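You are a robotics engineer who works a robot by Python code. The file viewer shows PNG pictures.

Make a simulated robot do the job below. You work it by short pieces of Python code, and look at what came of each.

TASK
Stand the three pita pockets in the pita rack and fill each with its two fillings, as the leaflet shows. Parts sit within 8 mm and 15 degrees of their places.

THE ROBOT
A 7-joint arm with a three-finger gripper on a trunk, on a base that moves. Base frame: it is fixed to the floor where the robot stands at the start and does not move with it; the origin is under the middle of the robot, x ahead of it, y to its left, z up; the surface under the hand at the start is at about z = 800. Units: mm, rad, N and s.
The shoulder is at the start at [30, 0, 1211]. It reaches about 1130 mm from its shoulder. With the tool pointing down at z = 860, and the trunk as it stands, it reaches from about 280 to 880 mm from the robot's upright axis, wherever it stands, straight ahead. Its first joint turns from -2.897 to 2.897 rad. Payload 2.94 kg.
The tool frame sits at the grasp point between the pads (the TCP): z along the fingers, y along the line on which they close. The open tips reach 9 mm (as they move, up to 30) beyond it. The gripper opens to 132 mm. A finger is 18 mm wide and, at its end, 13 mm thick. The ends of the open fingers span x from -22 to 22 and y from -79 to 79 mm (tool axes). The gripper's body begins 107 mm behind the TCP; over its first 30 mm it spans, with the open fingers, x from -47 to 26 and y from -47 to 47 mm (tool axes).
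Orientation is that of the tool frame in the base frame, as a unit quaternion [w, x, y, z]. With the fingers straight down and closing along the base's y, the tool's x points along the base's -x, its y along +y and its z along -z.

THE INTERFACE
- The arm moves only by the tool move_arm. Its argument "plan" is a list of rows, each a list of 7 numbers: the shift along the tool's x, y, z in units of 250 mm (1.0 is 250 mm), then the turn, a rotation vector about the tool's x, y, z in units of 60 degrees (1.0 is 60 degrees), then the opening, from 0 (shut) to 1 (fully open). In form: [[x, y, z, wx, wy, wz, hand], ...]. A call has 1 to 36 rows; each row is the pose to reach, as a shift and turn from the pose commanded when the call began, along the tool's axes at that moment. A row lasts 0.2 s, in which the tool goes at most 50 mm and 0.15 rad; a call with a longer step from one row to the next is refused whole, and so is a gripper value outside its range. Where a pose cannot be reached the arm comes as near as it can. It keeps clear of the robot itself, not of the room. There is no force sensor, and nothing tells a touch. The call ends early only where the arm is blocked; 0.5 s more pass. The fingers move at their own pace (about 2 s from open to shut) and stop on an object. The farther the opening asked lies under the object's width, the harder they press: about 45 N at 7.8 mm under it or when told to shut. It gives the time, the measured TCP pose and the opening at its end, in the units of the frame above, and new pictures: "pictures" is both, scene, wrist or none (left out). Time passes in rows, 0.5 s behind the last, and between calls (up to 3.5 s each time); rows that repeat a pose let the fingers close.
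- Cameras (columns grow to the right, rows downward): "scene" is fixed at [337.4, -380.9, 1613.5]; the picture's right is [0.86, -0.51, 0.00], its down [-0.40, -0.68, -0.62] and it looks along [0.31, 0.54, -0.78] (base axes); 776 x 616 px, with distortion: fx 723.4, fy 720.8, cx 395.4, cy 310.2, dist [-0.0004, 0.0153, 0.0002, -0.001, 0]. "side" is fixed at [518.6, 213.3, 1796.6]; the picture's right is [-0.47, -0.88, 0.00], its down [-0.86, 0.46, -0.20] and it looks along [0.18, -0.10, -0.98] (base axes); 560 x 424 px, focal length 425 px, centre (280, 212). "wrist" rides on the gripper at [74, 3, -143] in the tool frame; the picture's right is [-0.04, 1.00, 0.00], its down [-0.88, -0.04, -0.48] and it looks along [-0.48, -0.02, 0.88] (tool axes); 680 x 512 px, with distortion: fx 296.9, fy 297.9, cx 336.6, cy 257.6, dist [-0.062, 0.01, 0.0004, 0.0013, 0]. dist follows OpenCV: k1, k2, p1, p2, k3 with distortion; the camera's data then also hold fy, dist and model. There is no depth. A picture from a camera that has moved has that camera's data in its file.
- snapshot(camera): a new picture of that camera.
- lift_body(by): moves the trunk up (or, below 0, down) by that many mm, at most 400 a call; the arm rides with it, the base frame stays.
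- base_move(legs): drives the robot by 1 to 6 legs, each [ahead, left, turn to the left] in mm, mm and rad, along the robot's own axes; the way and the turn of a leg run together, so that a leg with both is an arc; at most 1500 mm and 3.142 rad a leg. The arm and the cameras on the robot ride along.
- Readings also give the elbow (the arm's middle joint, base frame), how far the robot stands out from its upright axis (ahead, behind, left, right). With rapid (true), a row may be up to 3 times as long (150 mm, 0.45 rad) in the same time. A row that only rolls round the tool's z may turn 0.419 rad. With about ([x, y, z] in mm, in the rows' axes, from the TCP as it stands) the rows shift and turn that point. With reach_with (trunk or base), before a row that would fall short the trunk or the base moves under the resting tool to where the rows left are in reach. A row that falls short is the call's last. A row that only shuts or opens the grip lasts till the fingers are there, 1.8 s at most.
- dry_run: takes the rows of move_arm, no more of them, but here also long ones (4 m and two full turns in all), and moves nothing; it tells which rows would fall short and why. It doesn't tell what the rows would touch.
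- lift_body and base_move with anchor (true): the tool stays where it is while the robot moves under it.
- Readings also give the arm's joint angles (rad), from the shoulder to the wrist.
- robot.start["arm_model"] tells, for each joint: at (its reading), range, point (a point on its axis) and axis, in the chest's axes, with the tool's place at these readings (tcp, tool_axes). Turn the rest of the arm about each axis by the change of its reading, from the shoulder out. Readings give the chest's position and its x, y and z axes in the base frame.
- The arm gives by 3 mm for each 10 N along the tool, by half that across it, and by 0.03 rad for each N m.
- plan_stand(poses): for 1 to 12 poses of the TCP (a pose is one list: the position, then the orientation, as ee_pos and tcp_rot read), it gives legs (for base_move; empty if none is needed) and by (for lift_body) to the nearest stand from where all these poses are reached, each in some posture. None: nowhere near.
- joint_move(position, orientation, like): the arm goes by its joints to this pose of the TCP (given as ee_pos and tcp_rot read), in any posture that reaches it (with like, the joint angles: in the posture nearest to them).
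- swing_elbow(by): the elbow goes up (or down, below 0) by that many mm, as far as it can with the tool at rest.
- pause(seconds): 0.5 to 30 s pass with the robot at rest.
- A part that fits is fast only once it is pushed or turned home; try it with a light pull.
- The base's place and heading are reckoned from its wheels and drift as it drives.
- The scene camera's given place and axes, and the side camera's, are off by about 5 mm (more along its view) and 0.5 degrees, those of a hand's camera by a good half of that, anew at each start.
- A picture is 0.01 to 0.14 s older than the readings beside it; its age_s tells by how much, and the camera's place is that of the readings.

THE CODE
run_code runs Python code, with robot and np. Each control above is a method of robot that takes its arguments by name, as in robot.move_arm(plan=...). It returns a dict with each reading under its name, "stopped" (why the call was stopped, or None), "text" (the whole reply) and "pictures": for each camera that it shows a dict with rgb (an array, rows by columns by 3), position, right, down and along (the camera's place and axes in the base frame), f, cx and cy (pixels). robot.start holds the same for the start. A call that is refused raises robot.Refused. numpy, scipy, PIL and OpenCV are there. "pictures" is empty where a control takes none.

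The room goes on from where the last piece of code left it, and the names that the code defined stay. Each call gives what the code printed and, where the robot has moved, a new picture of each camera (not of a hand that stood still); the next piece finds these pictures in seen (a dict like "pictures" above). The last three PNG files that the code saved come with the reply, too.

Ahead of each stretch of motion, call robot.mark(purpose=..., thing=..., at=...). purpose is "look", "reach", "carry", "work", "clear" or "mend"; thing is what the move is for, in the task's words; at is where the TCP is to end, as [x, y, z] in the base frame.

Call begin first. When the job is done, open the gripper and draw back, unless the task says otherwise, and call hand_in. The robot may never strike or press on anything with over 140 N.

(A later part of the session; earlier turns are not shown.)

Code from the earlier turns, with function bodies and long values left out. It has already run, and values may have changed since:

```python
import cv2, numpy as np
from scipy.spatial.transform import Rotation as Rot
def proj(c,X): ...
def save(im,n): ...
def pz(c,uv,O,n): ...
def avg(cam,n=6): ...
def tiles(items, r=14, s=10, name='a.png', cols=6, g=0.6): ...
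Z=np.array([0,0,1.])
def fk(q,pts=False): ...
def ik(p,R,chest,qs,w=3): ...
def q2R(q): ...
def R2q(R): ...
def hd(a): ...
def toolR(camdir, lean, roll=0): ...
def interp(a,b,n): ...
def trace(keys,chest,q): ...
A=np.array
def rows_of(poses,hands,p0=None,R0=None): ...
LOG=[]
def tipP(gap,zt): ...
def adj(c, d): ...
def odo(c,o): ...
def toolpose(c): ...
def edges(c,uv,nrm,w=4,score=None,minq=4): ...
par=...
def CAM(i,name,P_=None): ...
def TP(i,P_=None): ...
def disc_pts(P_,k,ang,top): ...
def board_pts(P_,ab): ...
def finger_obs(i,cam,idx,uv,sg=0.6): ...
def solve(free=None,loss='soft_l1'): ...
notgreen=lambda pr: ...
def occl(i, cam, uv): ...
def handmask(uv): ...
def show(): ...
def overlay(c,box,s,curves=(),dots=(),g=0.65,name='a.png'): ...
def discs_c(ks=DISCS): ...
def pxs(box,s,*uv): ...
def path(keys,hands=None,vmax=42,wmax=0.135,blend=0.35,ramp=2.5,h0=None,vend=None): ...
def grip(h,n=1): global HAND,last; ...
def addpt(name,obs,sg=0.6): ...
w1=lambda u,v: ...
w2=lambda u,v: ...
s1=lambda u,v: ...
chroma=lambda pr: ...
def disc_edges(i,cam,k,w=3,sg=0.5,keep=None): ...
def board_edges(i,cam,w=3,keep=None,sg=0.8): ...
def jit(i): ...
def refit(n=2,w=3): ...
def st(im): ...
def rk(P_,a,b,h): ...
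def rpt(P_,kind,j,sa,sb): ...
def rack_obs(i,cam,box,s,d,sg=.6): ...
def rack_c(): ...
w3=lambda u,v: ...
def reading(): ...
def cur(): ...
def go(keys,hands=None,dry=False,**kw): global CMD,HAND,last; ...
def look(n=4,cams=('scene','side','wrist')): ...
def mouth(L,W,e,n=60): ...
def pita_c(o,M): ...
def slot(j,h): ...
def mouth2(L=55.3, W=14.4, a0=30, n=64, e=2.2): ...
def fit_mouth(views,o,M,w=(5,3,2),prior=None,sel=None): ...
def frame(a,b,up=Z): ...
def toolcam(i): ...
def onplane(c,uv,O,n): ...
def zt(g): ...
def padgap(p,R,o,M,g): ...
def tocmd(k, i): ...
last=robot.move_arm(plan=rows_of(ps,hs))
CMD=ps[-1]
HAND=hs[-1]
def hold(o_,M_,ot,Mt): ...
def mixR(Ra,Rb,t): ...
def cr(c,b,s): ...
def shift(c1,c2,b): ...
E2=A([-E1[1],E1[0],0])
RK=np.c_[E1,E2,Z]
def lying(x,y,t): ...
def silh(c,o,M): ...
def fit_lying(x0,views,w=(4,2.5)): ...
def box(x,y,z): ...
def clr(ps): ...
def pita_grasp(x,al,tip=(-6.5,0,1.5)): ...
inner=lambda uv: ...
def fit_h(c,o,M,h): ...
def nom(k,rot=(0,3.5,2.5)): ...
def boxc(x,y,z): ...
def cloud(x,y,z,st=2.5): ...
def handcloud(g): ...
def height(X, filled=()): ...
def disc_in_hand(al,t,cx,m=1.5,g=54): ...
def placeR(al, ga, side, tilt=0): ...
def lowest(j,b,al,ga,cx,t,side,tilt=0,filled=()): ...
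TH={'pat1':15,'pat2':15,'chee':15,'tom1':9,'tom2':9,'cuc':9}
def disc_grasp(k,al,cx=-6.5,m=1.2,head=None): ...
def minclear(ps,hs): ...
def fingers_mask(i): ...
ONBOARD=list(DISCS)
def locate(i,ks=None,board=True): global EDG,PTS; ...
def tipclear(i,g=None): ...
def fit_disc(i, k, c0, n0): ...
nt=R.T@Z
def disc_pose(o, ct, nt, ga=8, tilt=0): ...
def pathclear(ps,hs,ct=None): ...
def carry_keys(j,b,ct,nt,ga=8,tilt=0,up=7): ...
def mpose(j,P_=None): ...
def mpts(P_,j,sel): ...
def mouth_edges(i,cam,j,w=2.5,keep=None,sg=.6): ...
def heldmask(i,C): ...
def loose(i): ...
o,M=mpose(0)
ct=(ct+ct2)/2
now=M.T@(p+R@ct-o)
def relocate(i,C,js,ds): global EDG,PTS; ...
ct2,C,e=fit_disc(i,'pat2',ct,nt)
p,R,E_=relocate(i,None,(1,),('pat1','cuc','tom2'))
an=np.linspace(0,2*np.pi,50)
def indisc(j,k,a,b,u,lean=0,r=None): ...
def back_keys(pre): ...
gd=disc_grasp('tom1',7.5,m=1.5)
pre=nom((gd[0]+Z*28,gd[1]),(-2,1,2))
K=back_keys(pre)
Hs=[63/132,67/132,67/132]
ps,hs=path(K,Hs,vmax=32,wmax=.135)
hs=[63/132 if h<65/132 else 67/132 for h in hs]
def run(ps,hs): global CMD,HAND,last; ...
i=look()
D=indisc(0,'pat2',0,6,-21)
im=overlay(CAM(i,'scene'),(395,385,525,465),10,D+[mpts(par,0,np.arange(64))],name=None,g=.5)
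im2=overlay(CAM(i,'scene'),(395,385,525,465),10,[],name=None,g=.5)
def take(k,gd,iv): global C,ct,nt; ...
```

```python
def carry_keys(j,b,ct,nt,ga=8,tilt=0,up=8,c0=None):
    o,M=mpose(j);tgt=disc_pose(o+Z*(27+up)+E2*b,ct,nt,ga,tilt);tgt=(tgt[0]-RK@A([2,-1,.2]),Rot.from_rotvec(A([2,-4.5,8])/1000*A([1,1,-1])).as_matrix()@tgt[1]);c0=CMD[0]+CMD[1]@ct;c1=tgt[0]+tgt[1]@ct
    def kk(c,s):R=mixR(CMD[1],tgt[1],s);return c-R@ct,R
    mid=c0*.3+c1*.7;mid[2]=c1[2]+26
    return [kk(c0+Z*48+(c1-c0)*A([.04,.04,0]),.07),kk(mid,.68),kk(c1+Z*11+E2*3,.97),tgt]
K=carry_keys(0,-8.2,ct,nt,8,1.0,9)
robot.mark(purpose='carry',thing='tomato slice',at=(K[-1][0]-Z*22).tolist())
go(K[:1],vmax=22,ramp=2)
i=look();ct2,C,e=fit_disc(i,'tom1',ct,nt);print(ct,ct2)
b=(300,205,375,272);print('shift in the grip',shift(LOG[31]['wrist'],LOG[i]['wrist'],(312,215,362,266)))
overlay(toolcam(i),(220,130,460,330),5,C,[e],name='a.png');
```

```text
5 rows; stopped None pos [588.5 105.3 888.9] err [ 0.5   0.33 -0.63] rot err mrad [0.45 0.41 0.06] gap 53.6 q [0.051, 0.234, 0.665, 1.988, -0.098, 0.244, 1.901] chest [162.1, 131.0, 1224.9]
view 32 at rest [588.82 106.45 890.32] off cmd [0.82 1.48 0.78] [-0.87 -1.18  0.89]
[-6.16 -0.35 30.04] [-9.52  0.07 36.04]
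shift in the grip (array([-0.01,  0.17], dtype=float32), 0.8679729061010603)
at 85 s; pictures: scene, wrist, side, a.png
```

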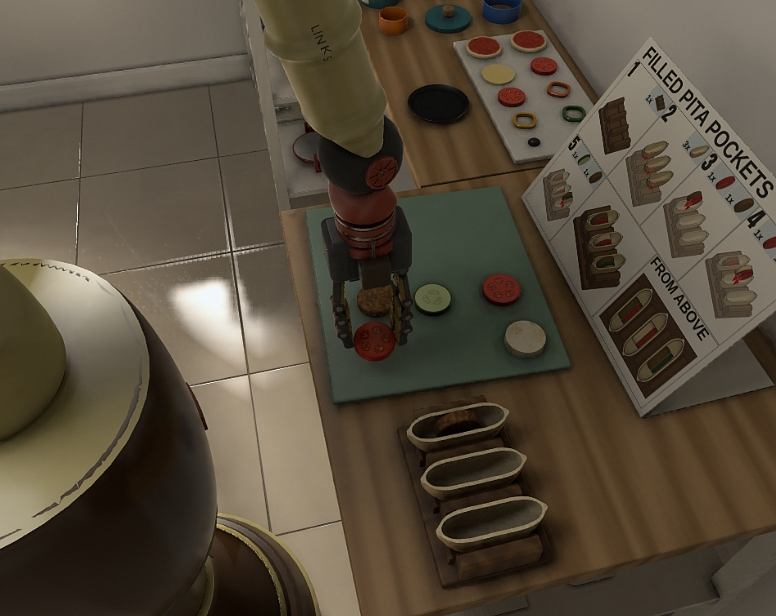

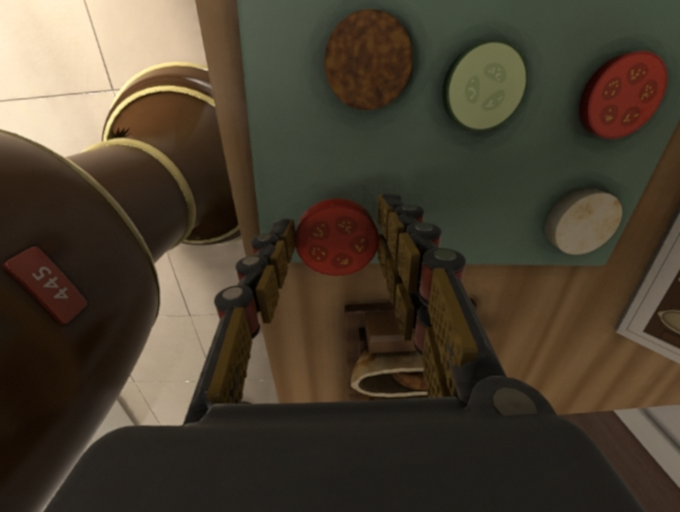

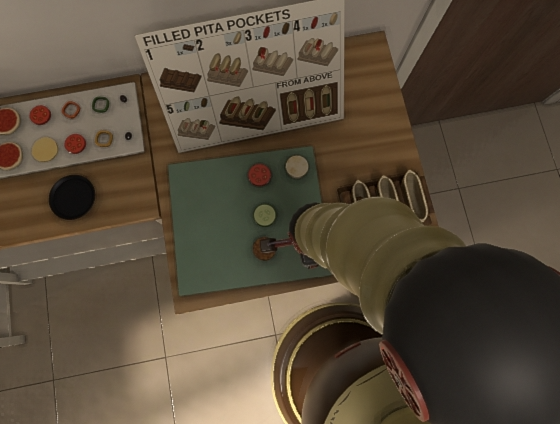

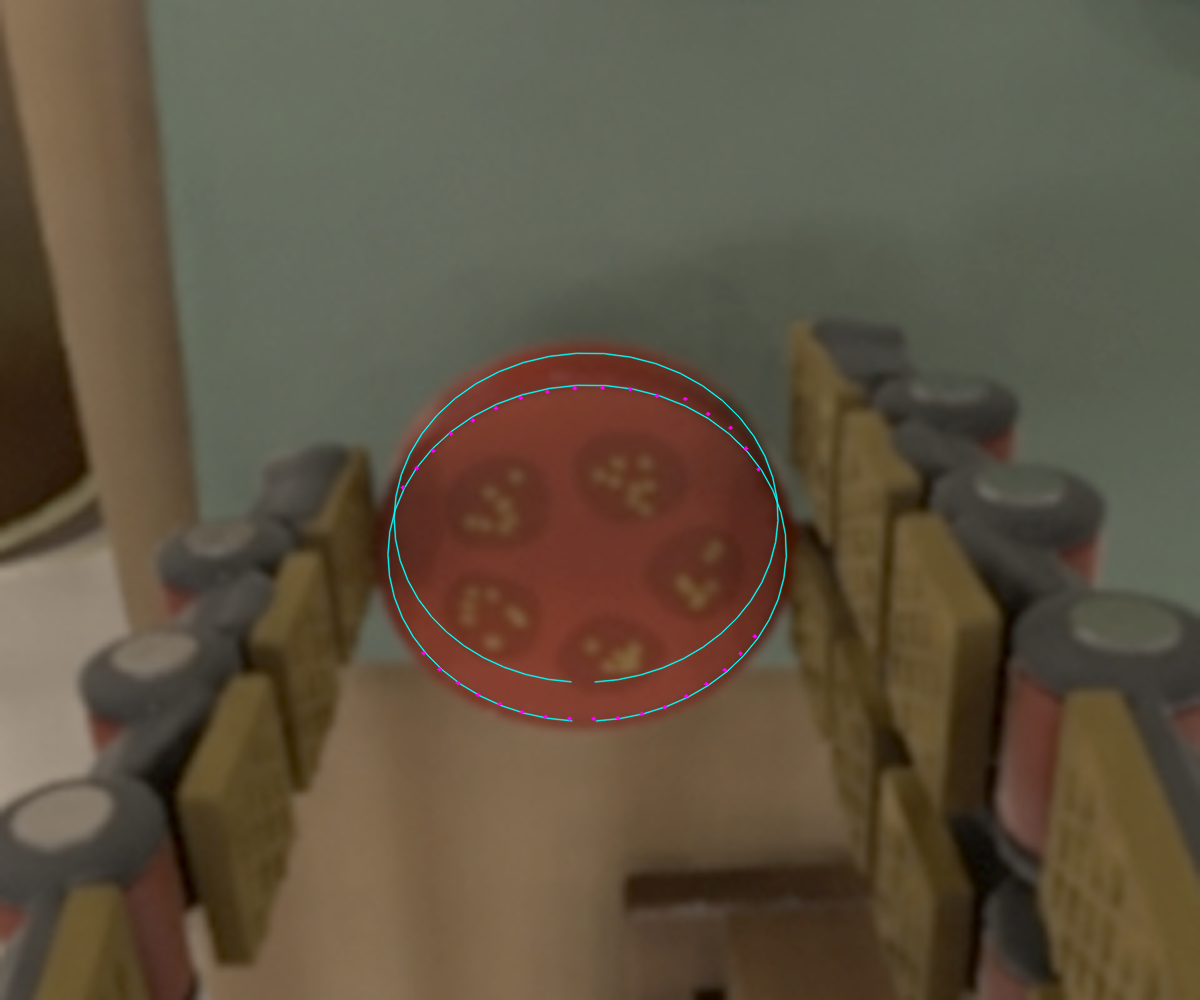

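```python
ct=A([-6.4,-.3,30.3]);
def circles(k,ct,nt,r=26.9):
    e1=np.cross([0,1,0],nt);e1/=np.linalg.norm(e1);e2=np.cross(nt,e1);rad=np.cos(an)[:,None]*e1+np.sin(an)[:,None]*e2
    return [ct+r*rad+s*TH[k]/2*nt for s in(1,-1)]
C=circles('tom1',ct,nt)
ps=go(K[1:],dry=True,vmax=30,wmax=.125);print(pathclear(ps,None))
go(K[1:],vmax=30,wmax=.125)
def report(j,k,js,ds,iv0,prev=None):
    global i,p,R,o,M,now
    i=look();p,R,E_=relocate(i,C,js,ds);o,M=mpose(j);now=M.T@(p+R@ct-o)
    print('shift in grip',shift(LOG[iv0]['wrist'],LOG[i]['wrist'],(315,215,360,255)),'slice in pocket frame',now,'normal',M.T@R@nt)
    Cw=[p+c@R.T for c in C];mo=[mpts(par,q,np.arange(64)) for q in range(3)]
    overlay(CAM(i,'wrist'),(220,150,460,370),5,Cw+mo,E_,name='a.png',g=.5)
    u0=int(proj(CAM(i,'side'),o)[0]);b=(u0-30,160,u0+40,240)
    save(np.hstack([overlay(CAM(i,'side'),b,11,Cw+mo,name=None,g=.5),overlay(CAM(i,'side'),b,11,[],name=None,g=.5)]),'b.png')
report(0,'tom1',(0,1),('pat1','cuc','tom2'),31)
```

```text
15 rows every row is in reach
[(36, 27), (40, 29), (46, 33), (52, 38), (58, 43), (65, 50), (67, 68), (58, 44), (51, 43), (47, 35), (43, 25), (42, 17), (39, 13), (31, 5), (26, 0)]
15 rows; stopped None pos [602.1 -90.2 911.1] err [ 1.98 -2.29 -0.  ] rot err mrad [-2.25  4.12  3.44] gap 53.6 q [0.962, 0.81, 0.824, 1.131, 0.916, 1.649, 0.15] chest [163.0, 126.7, 1224.5]
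view 33 at rest [600.95 -90.37 911.93] off cmd [ 0.83 -2.46  0.83] [-4.03  3.84  2.69]
rms 0.53 off cmd [ 1.82 -3.23  0.4 ]
shift in grip (array([  1.61, -14.17], dtype=float32), 0.49194617260366835) slice in pocket frame [ 0.31 -9.92 35.97] normal [ 0.01 -1.    0.03]
at 88 s; pictures: scene, wrist, side, a.png, b.png
```

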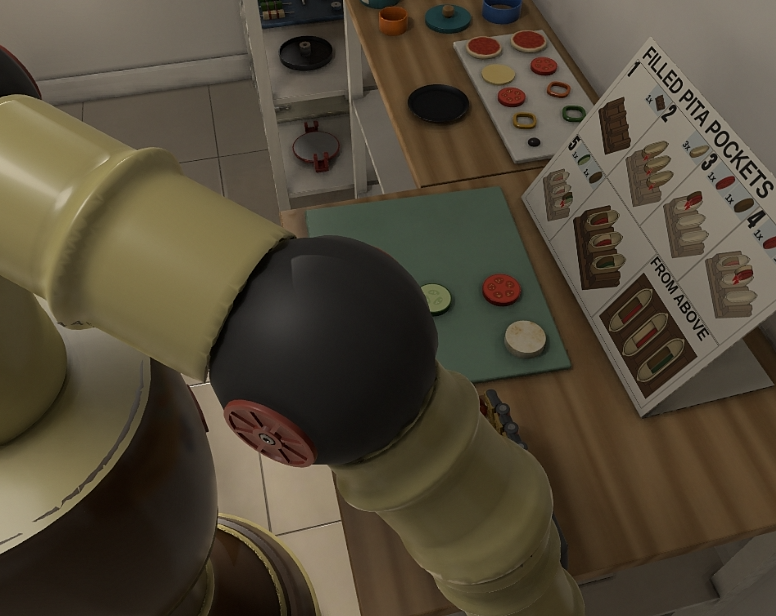

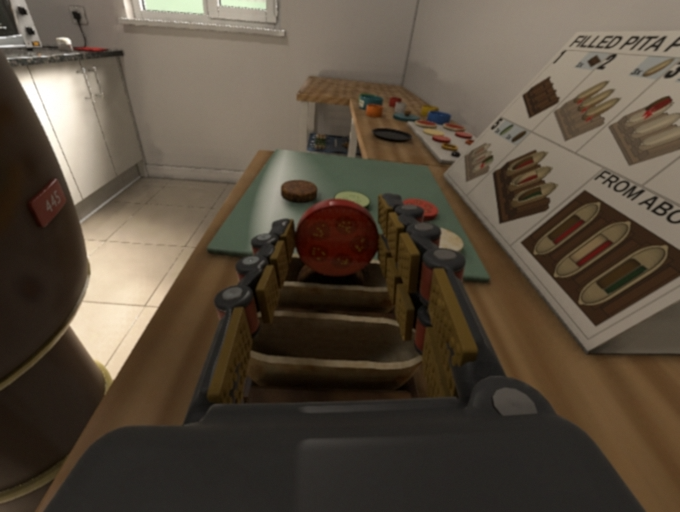

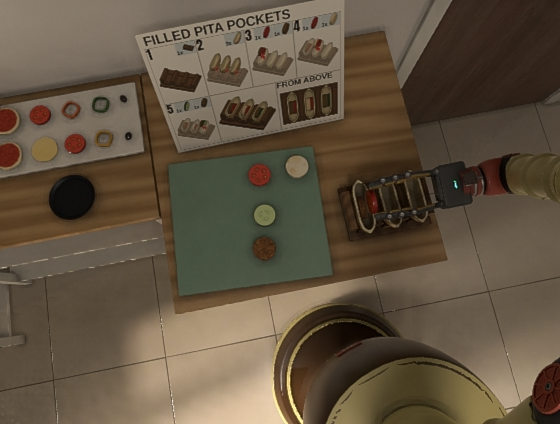

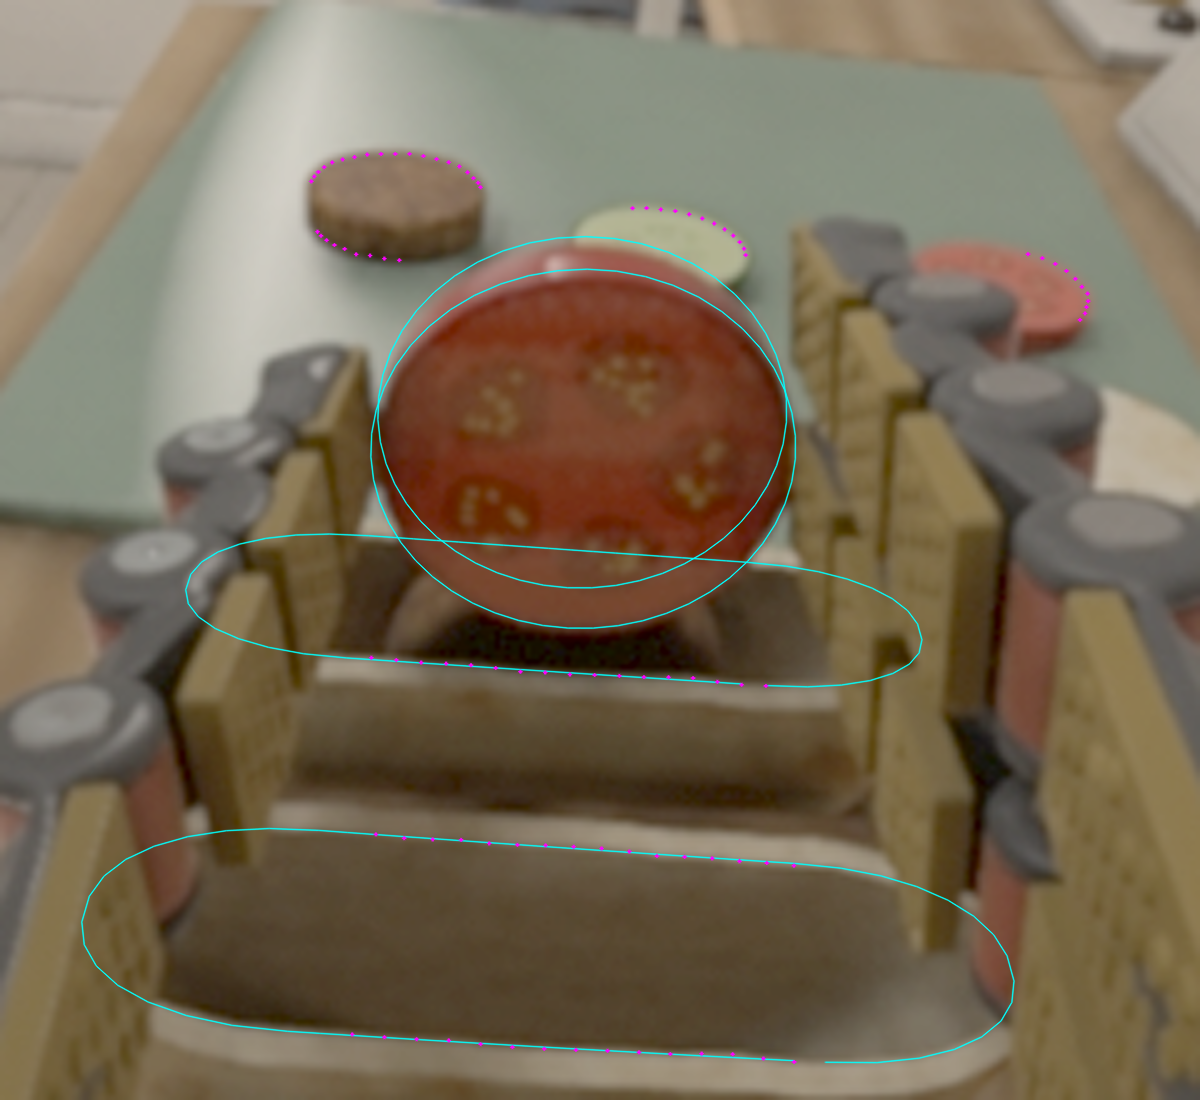

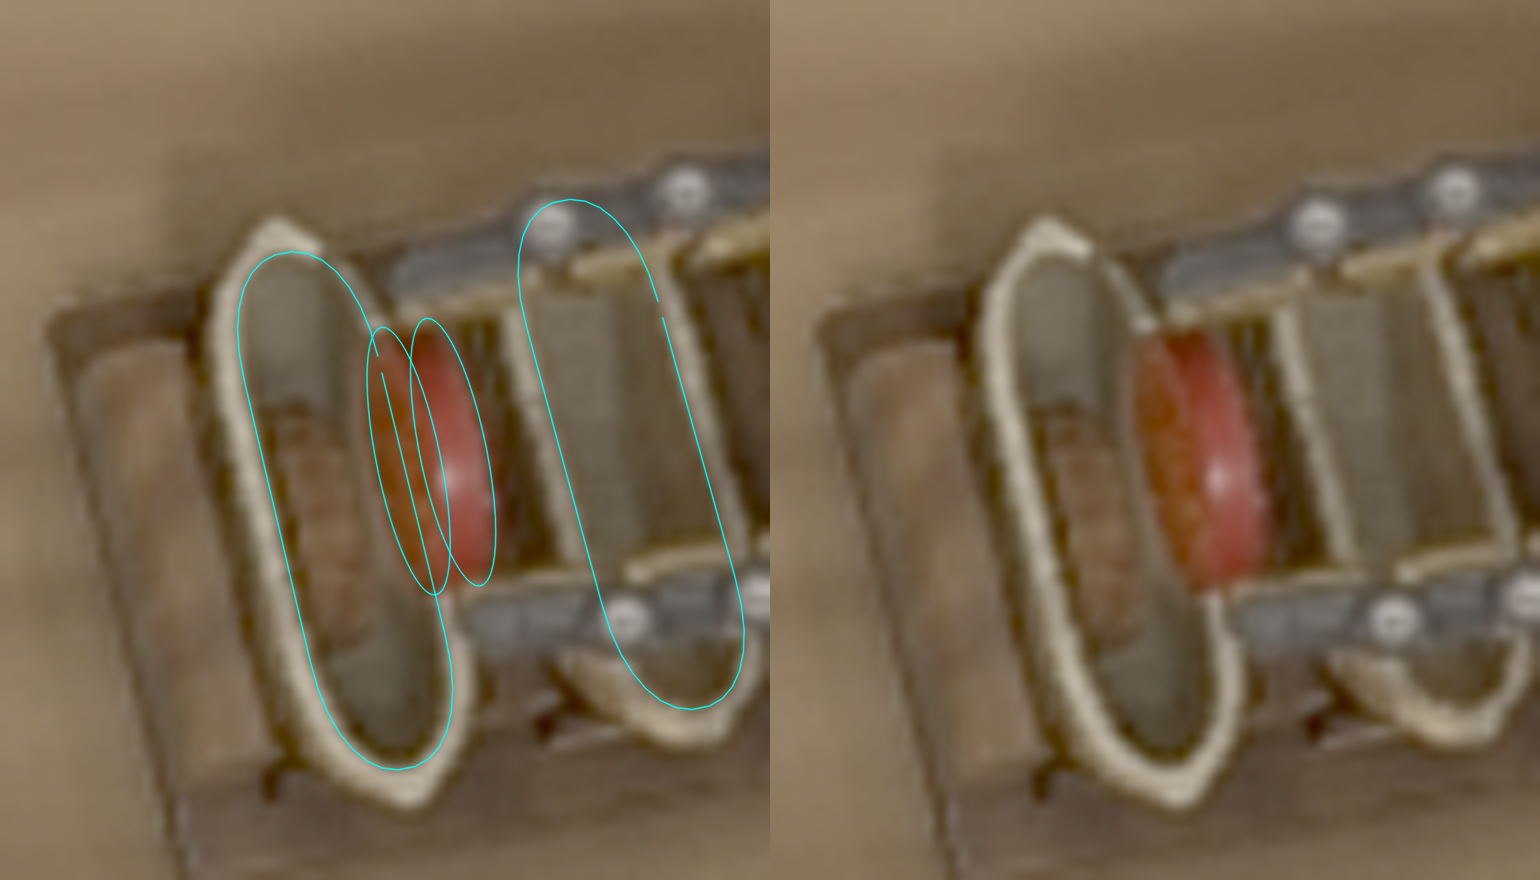

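```python
d1=M@(A([0,-7.2,31])-now);d2=M@(A([0,-7.2,24])-now)
go([(CMD[0]+d1,CMD[1]),(CMD[0]+d2,CMD[1])],vmax=5,ramp=1.5)
report(0,'tom1',(0,1),('pat1','cuc','tom2'),33)
```

```text
4 rows; stopped None pos [602.5 -85.  900.2] err [1.82 0.13 1.04] rot err mrad [-4.39  4.3   3.02] gap 53.6 q [0.956, 0.833, 0.826, 1.119, 0.92, 1.639, 0.143] chest [163.0, 126.7, 1224.5]
view 34 at rest [602.06 -86.3  900.66] off cmd [ 1.38 -1.17  1.5 ] [-2.13  3.91  2.55]
rms 0.56 off cmd [ 2.01 -1.83  0.35]
Traceback (most recent call last):
  File "code56", line 4, in <module>
    report(0,'tom1',(0,1),('pat1','cuc','tom2'),33)
    ~~~~~~^^^^^^^^^^^^^^^^^^^^^^^^^^^^^^^^^^^^^^^^^
  File "code55", line 12, in report
    print('shift in grip',shift(LOG[iv0]['wrist'],LOG[i]['wrist'],(315,215,360,255)),'slice in pocket frame',now,'normal',M.T@R@nt)
                          ~~~~~^^^^^^^^^^^^^^^^^^^^^^^^^^^^^^^^^^^^^^^^^^^^^^^^^^^^^
  File "code29", line 8, in shift
    W=np.eye(2,3,dtype=np.float32);cc,W=cv2.findTransformECC(g(c1),g(c2),W,cv2.MOTION_TRANSLATION,(3,100,1e-6),None,1);return W[:,2],cc
                                        ~~~~~~~~~~~~~~~~~~~~^^^^^^^^^^^^^^^^^^^^^^^^^^^^^^^^^^^^^^^^^^^^^^^^^^^^^^^^^^
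cv2.error: OpenCV(4.12.0) /io/opencv/modules/video/src/ecc.cpp:589: error: (-7:Iterations do not converge) The algorithm stopped before its convergence. The correlation is going to be minimized. Images may be uncorrelated or non-overlapped in function 'findTransformECC'
at 90 s; pictures: scene, wrist, side
```

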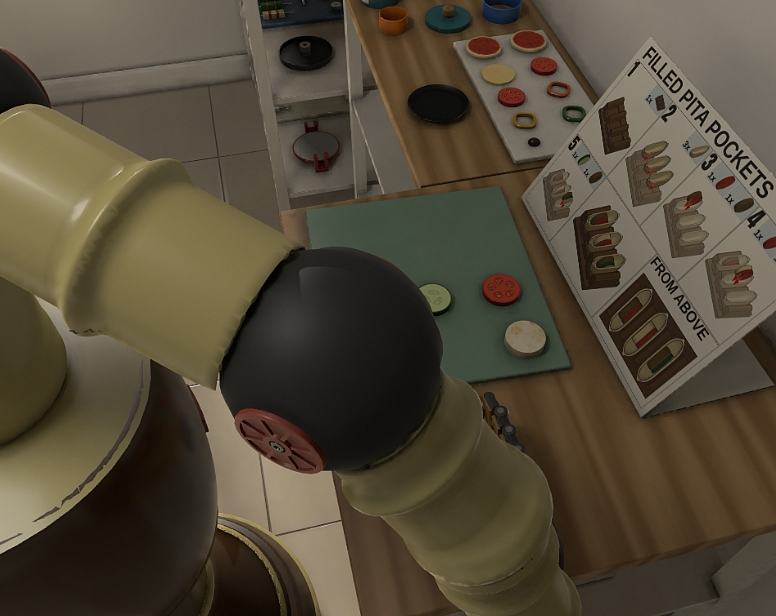

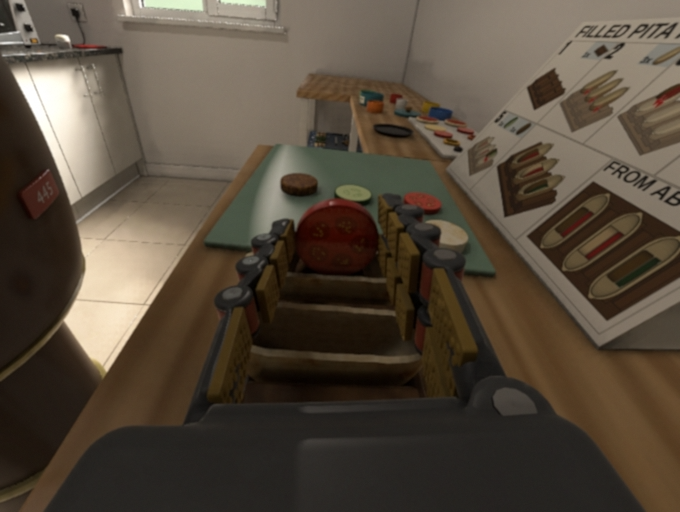

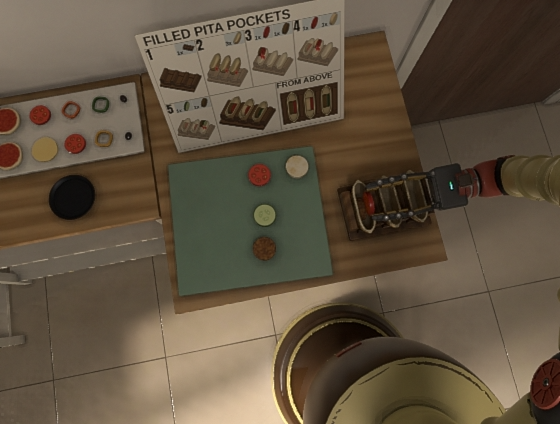

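```python
def shift(c1,c2,b):
    def g(c):
        x=c['rgb'].astype(np.float32).mean(-1);x=np.log(x+8);return cv2.GaussianBlur(x,(0,0),.7)-cv2.GaussianBlur(x,(0,0),2.5)
    a=g(c1)[b[1]:b[3],b[0]:b[2]];m=cv2.matchTemplate(g(c2)[b[1]-4:b[3]+4,b[0]-4:b[2]+4],a,cv2.TM_CCOEFF_NORMED)
    m2=cv2.resize(m,None,fx=10,fy=10,interpolation=cv2.INTER_CUBIC);y,x=np.unravel_index(m2.argmax(),m2.shape);return (A([x,y])-44.5)/10,round(float(m.max()),2)
def report(j,k,js,ds,iv0,new=True):
    global i,p,R,o,M,now
    if new:i=look()
    p,R,E_=relocate(i,C,js,ds);o,M=mpose(j);now=M.T@(p+R@ct-o)
    print('shift in grip',shift(LOG[iv0]['wrist'],LOG[i]['wrist'],(312,216,364,258)),'slice in pocket frame',now,'normal',M.T@R@nt)
    Cw=[p+c@R.T for c in C];mo=[mpts(par,q,np.arange(64)) for q in range(3)]
    overlay(CAM(i,'wrist'),(220,150,460,370),5,Cw+mo,E_,name='a.png',g=.5)
    u0=int(proj(CAM(i,'side'),o)[0]);b=(u0-30,160,u0+40,240)
    save(np.hstack([overlay(CAM(i,'side'),b,11,Cw+mo,name=None,g=.5),overlay(CAM(i,'side'),b,11,[],name=None,g=.5)]),'b.png')
report(0,'tom1',(0,1),('pat1','cuc','tom2'),31,new=False)
```

```text
rms 0.56 off cmd [ 2.01 -1.83  0.35]
shift in grip (array([-0.05,  0.25]), 0.84) slice in pocket frame [ 0.18 -5.82 23.92] normal [ 0.01 -1.    0.03]
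at 90 s; pictures: a.png, b.png
```

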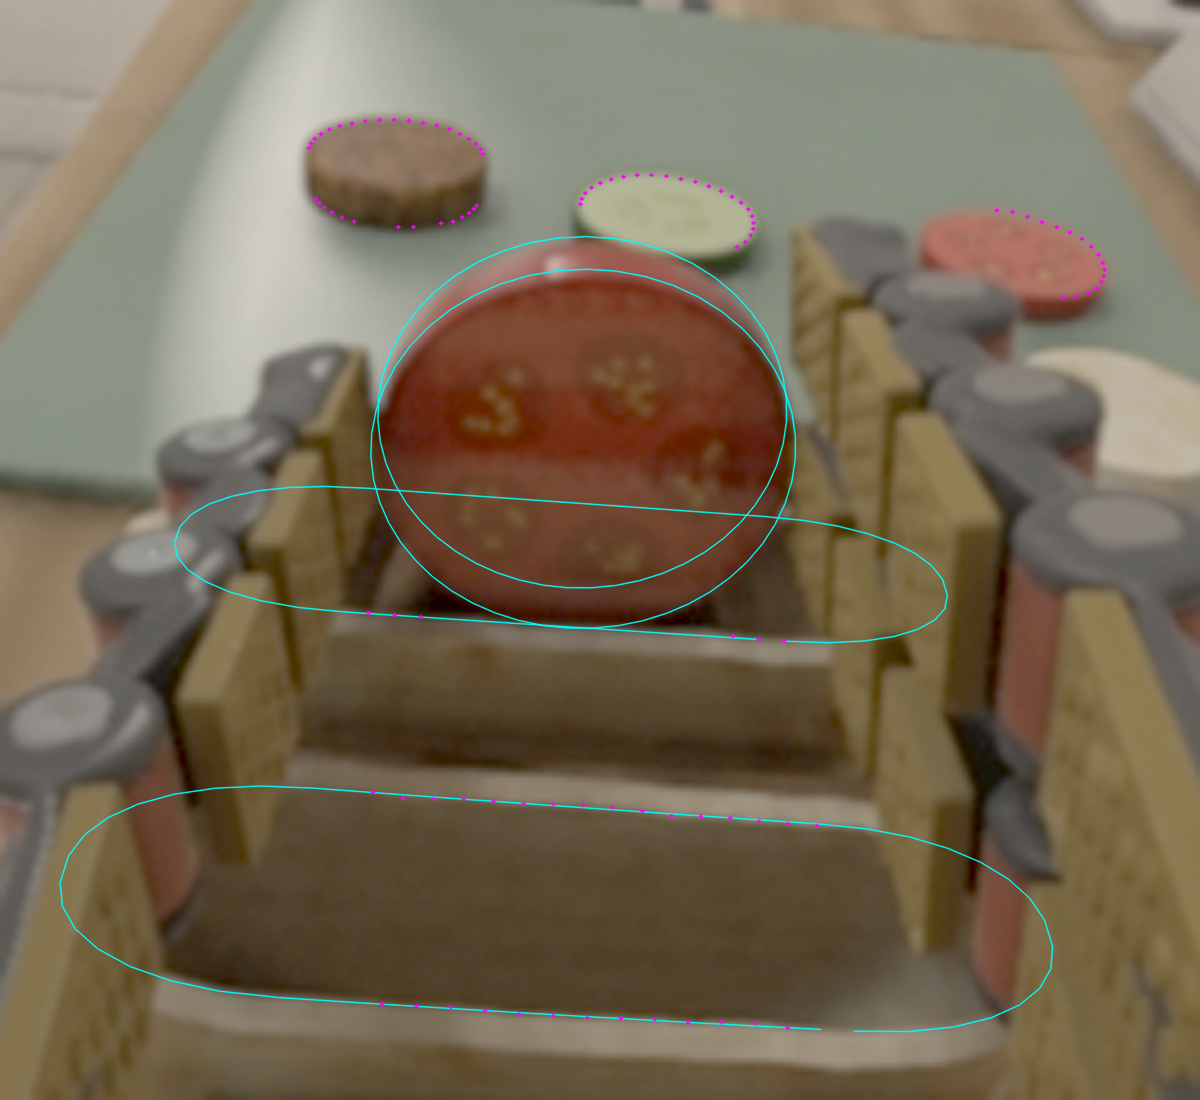

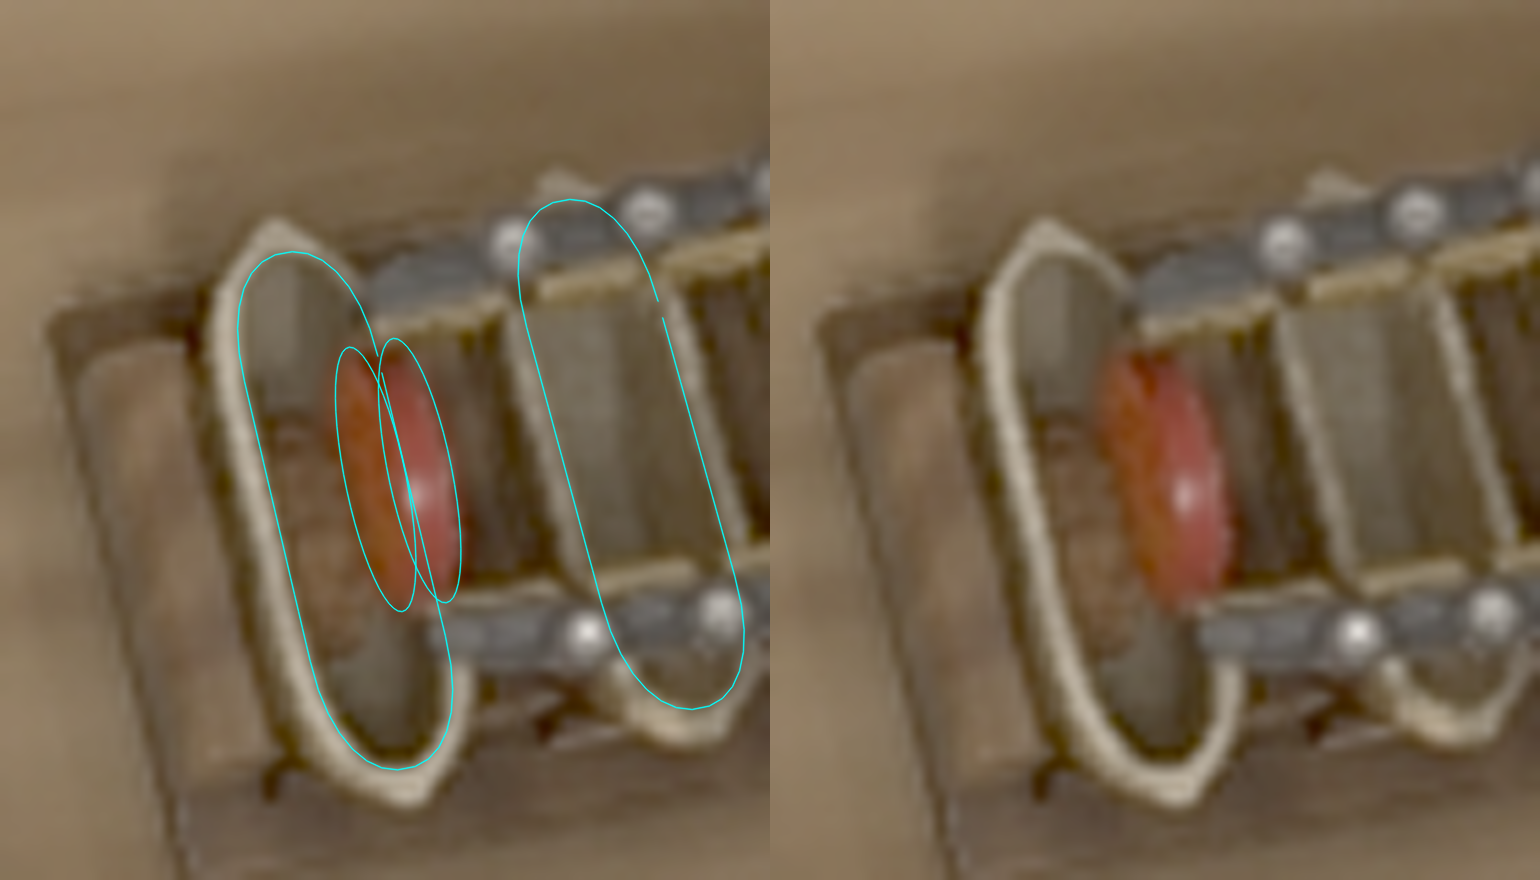

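```python
def handclear(d):
    X=(p+d+np.r_[handcloud(54),handcloud(62)]@R.T-slot(1,0))@RK;h=height(X,[]);h[h==63]=64.3;c=X[:,2]-h;return round(c.min(),1)
d1=M@(A([0,-7.1,20])-now);d2=M@(A([0,-7.2,13])-now);print('hand clear',handclear(d2))
go([(CMD[0]+d1,CMD[1]),(CMD[0]+d2,CMD[1])],vmax=5,ramp=1.5)
report(0,'tom1',(1,),('pat1','cuc','tom2'),31)
if abs(now[1]+7.3)<1.8 and abs(shift(LOG[31]['wrist'],LOG[i]['wrist'],(312,216,364,250))[0]).max()<1:
    robot.mark(purpose='clear',thing='tomato slice',at=(CMD[0]+Z*35).tolist())
    grip(63/132);i=look();relocate(i,None,(1,),('pat1','cuc','tom2'))
    overlay(CAM(i,'wrist'),(230,190,450,350),6,[],name='c.png',g=.45)
```

```text
hand clear 2.2
4 rows; stopped None pos [602.  -88.5 890. ] err [ 1.85 -2.18  1.77] rot err mrad [-5.5   3.62  4.18] gap 53.6 q [0.958, 0.86, 0.822, 1.1, 0.918, 1.637, 0.138] chest [163.2, 126.5, 1224.5]
view 35 at rest [601.61 -88.23 890.18] off cmd [ 1.46 -1.92  1.96] [-4.28  4.18  1.92]
rms 0.57 off cmd [ 1.75 -2.32  1.2 ]
shift in grip (array([0.05, 0.15]), 0.72) slice in pocket frame [-0.27 -7.68 13.85] normal [ 0.01 -1.    0.03]
gap 62.7 None [600.15 -86.32 888.23]
view 36 at rest [600.6  -86.72 888.78] off cmd [ 0.45 -0.41  0.56] [ 1.94 -3.01  2.57]
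rms 0.58 off cmd [ 0.99 -1.59  0.64]
at 92 s; pictures: scene, wrist, side, a.png, b.png, c.png
```

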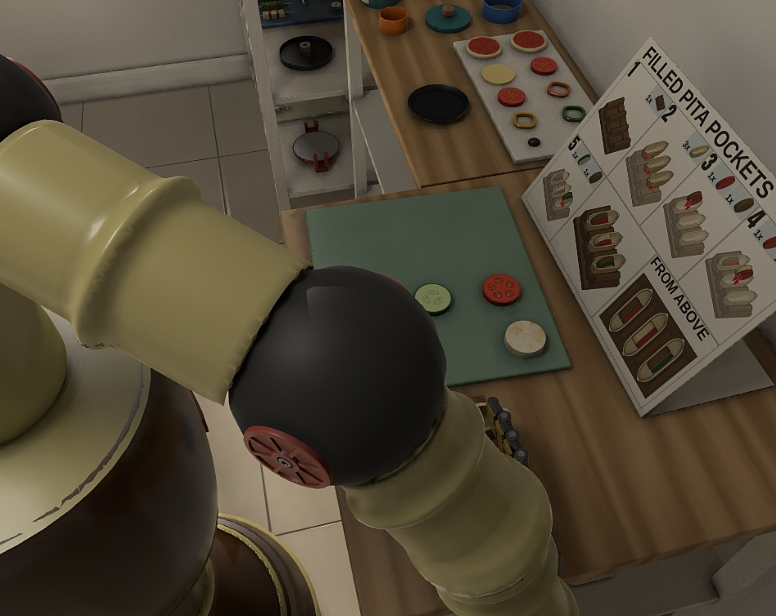

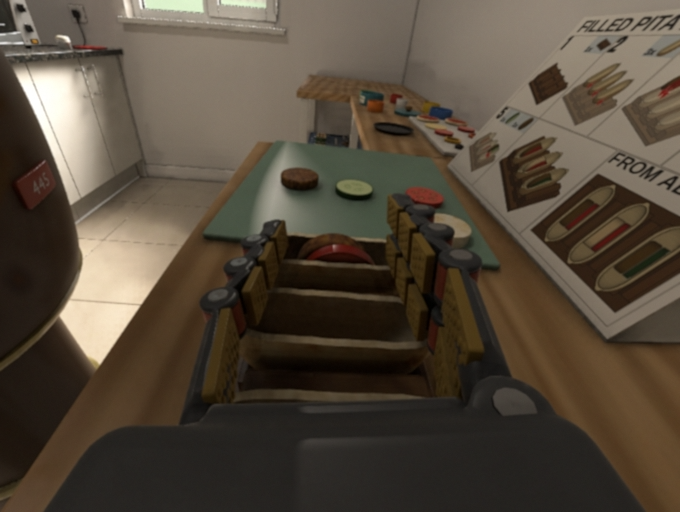

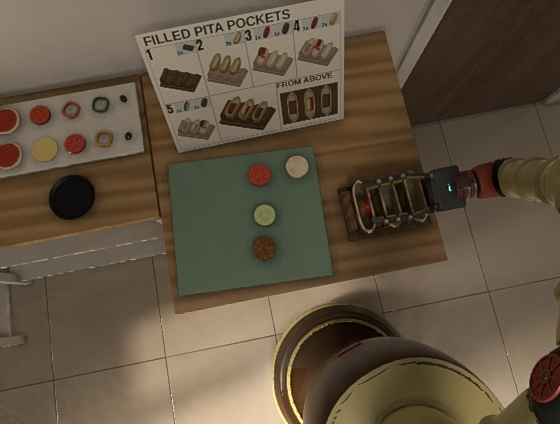

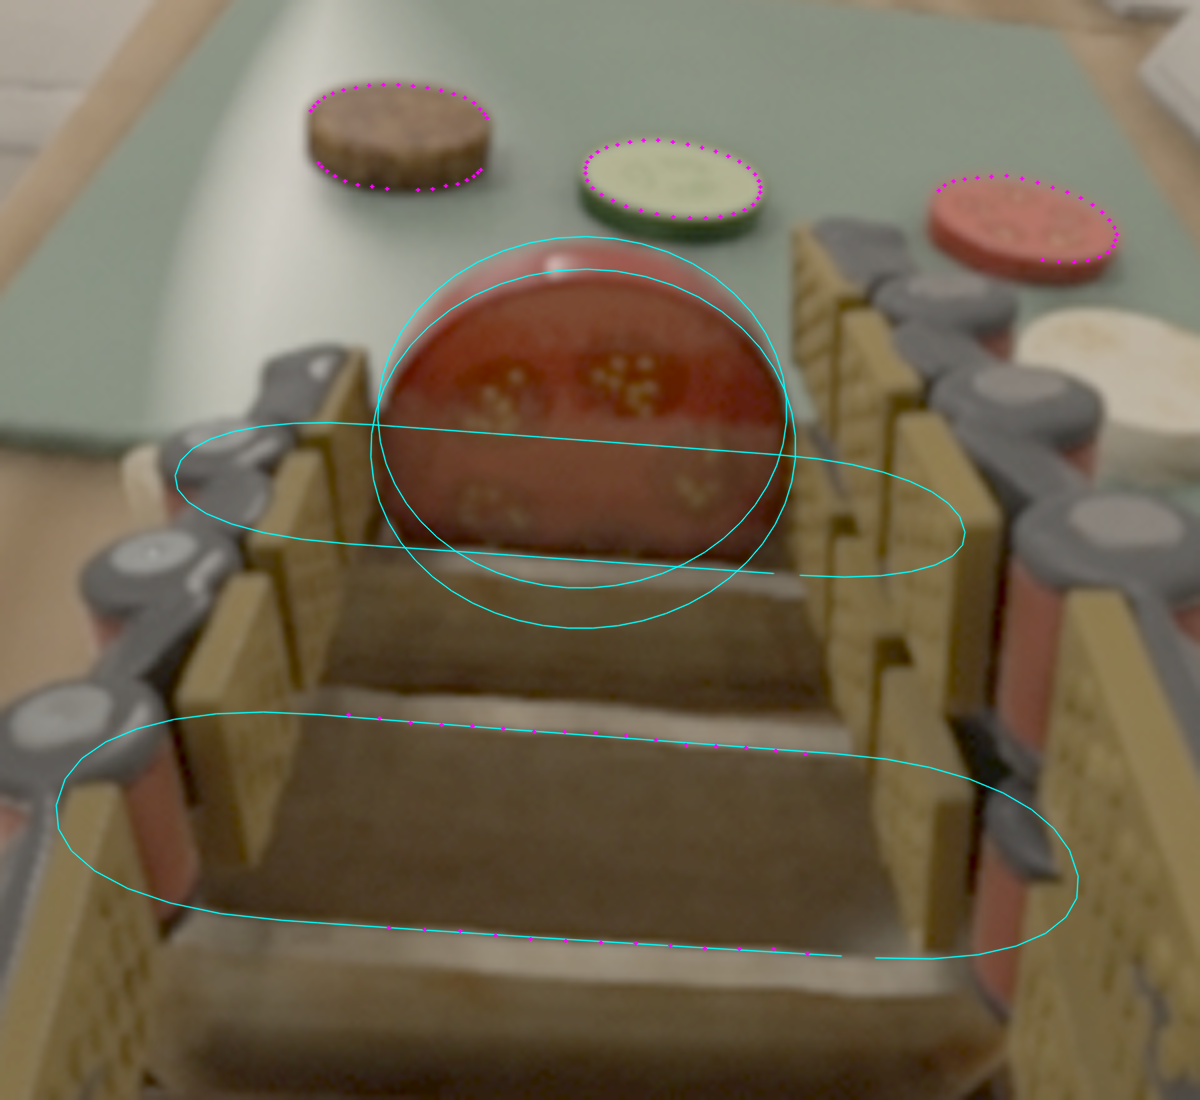

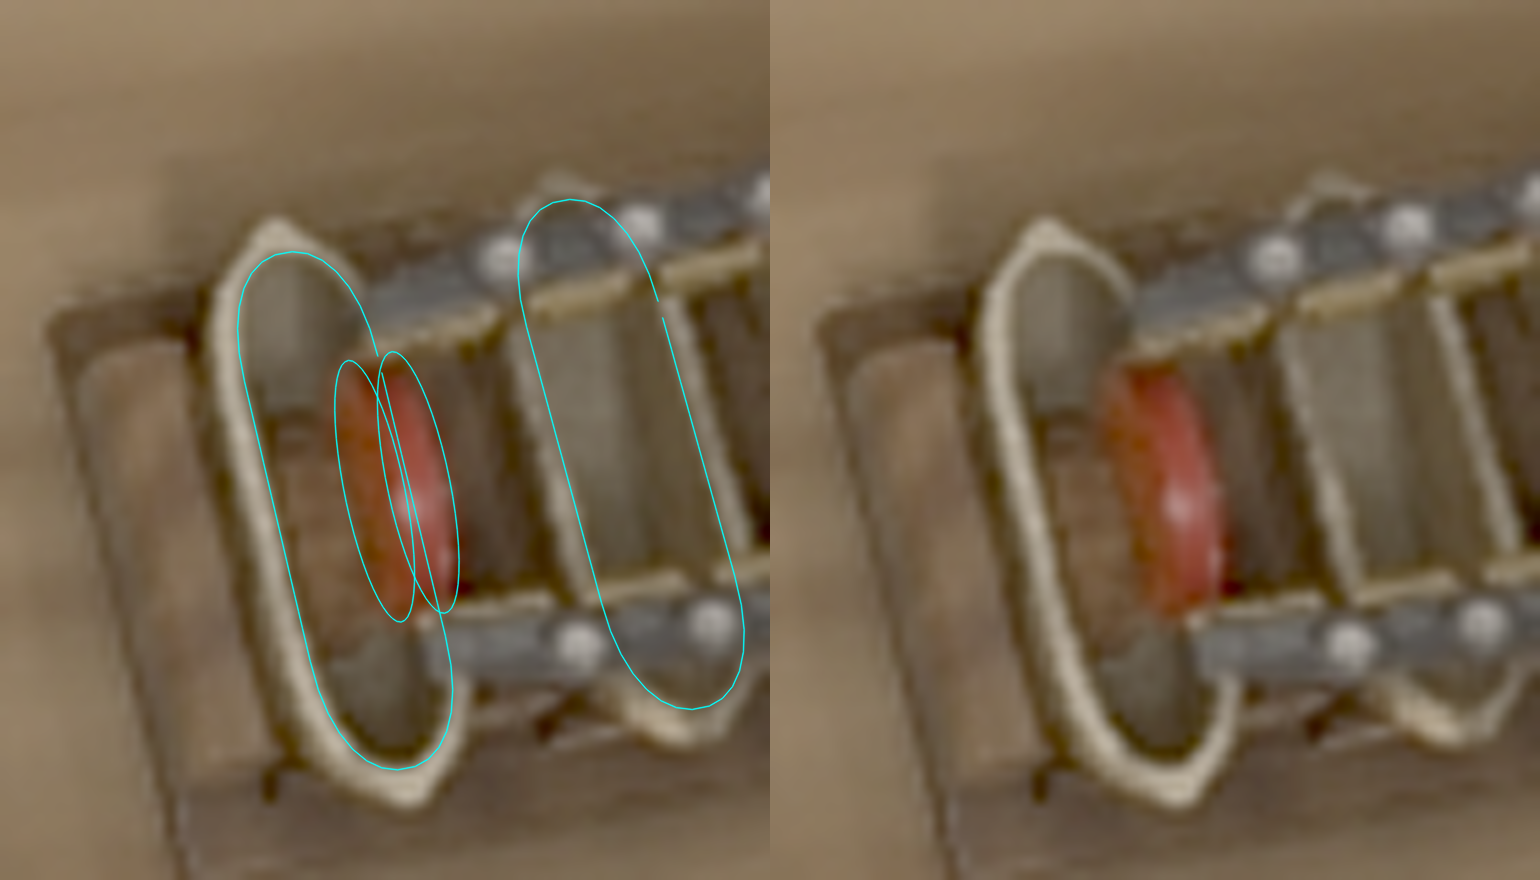

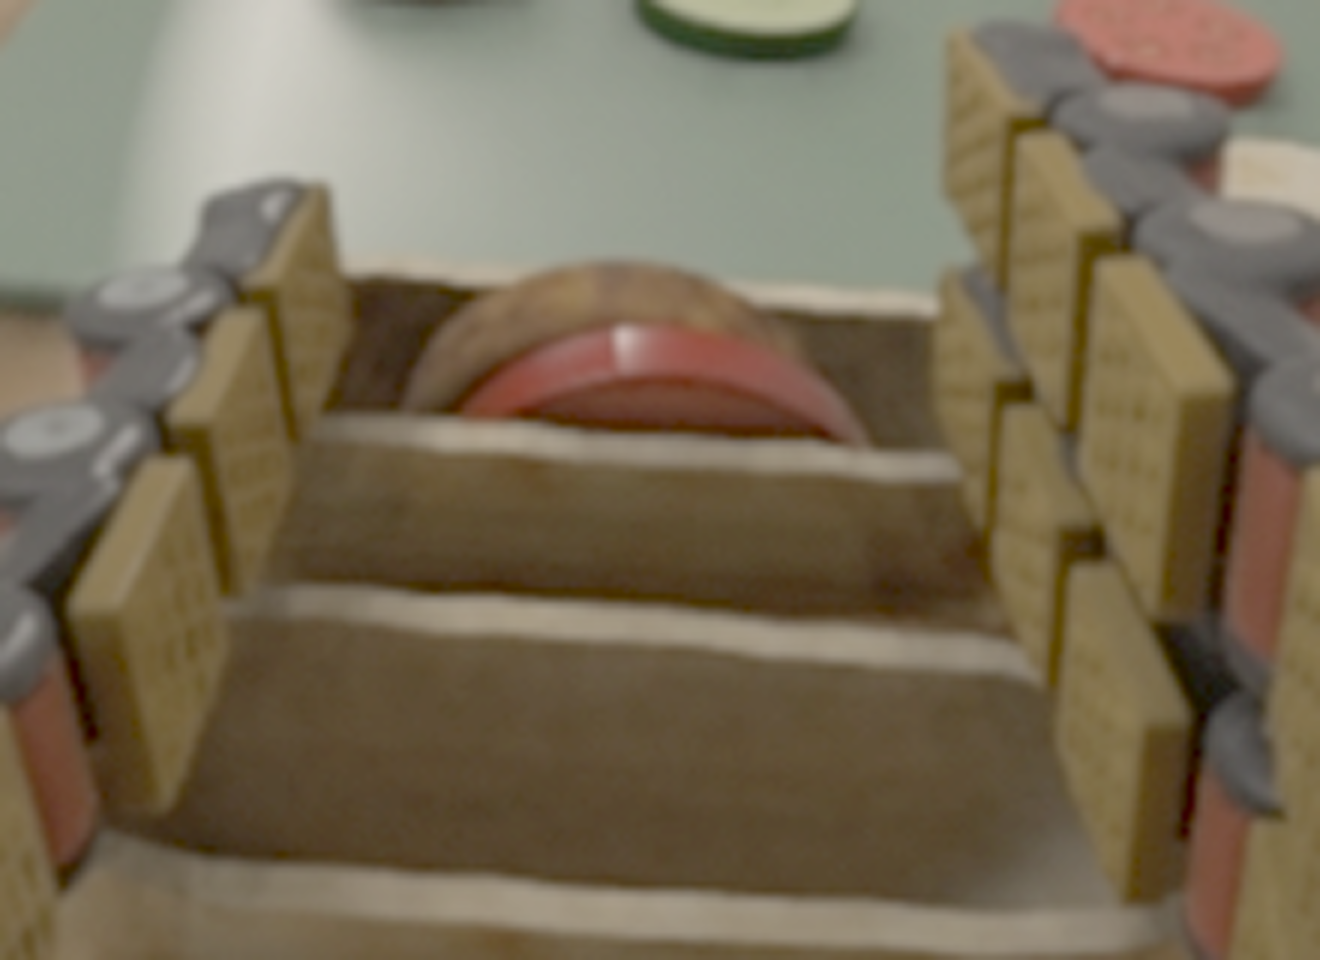

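```python
def approach(k,al,thing,head=None,m=1.7,g=67):
    global gd,i
    gd=disc_grasp(k,al,m=m,head=head);pre=nom((gd[0]+Z*28,gd[1]),(-2,1,2))
    ps,hs=path(back_keys(pre),[63/132,g/132,g/132],vmax=34,wmax=.135);hs=[63/132 if abs(h*132-63)<abs(g-63)/2 else g/132 for h in hs]
    mc=minclear(ps,hs);t=robot.dry_run(plan=rows_of(ps,hs))['text'];print(mc,t)
    if min(mc)<5 or 'every row' not in t:return
    robot.mark(purpose='reach',thing=thing,at=gd[0].tolist())
    run(ps,hs);i=look();locate(i)
approach('chee',9,'cheese')
D=indisc(0,'pat2',-2.5,5.5,-21,r=26.5)+indisc(0,'tom1',2.5,-8,-21,r=26.5)
im=overlay(CAM(i,'scene'),(395,385,525,465),10,D,name=None,g=.5);im2=overlay(CAM(i,'scene'),(395,385,525,465),10,[],name=None,g=.5);save(np.vstack([im,im2]),'a.png')
```

```text
[9, 25, 33, 31, 36, 46, 55, 70, 70, 62, 51, 39, 26, 17, 13] every row is in reach
15 rows None err [ 2.05  0.04 -0.67] gap 67.0 q [0.093, 0.546, 0.649, 1.361, -0.264, 0.625, 1.986]
view 37 at rest [781.15  36.49 869.81] off cmd [ 1.51 -0.17  0.04] [-1.94  0.7  -0.81]
located 37 rms 0.98 [781.05  36.62 868.84] off cmd [ 1.4  -0.04 -0.93] [-4.87  0.93 -3.98]
at 96 s; pictures: scene, wrist, side, a.png
```

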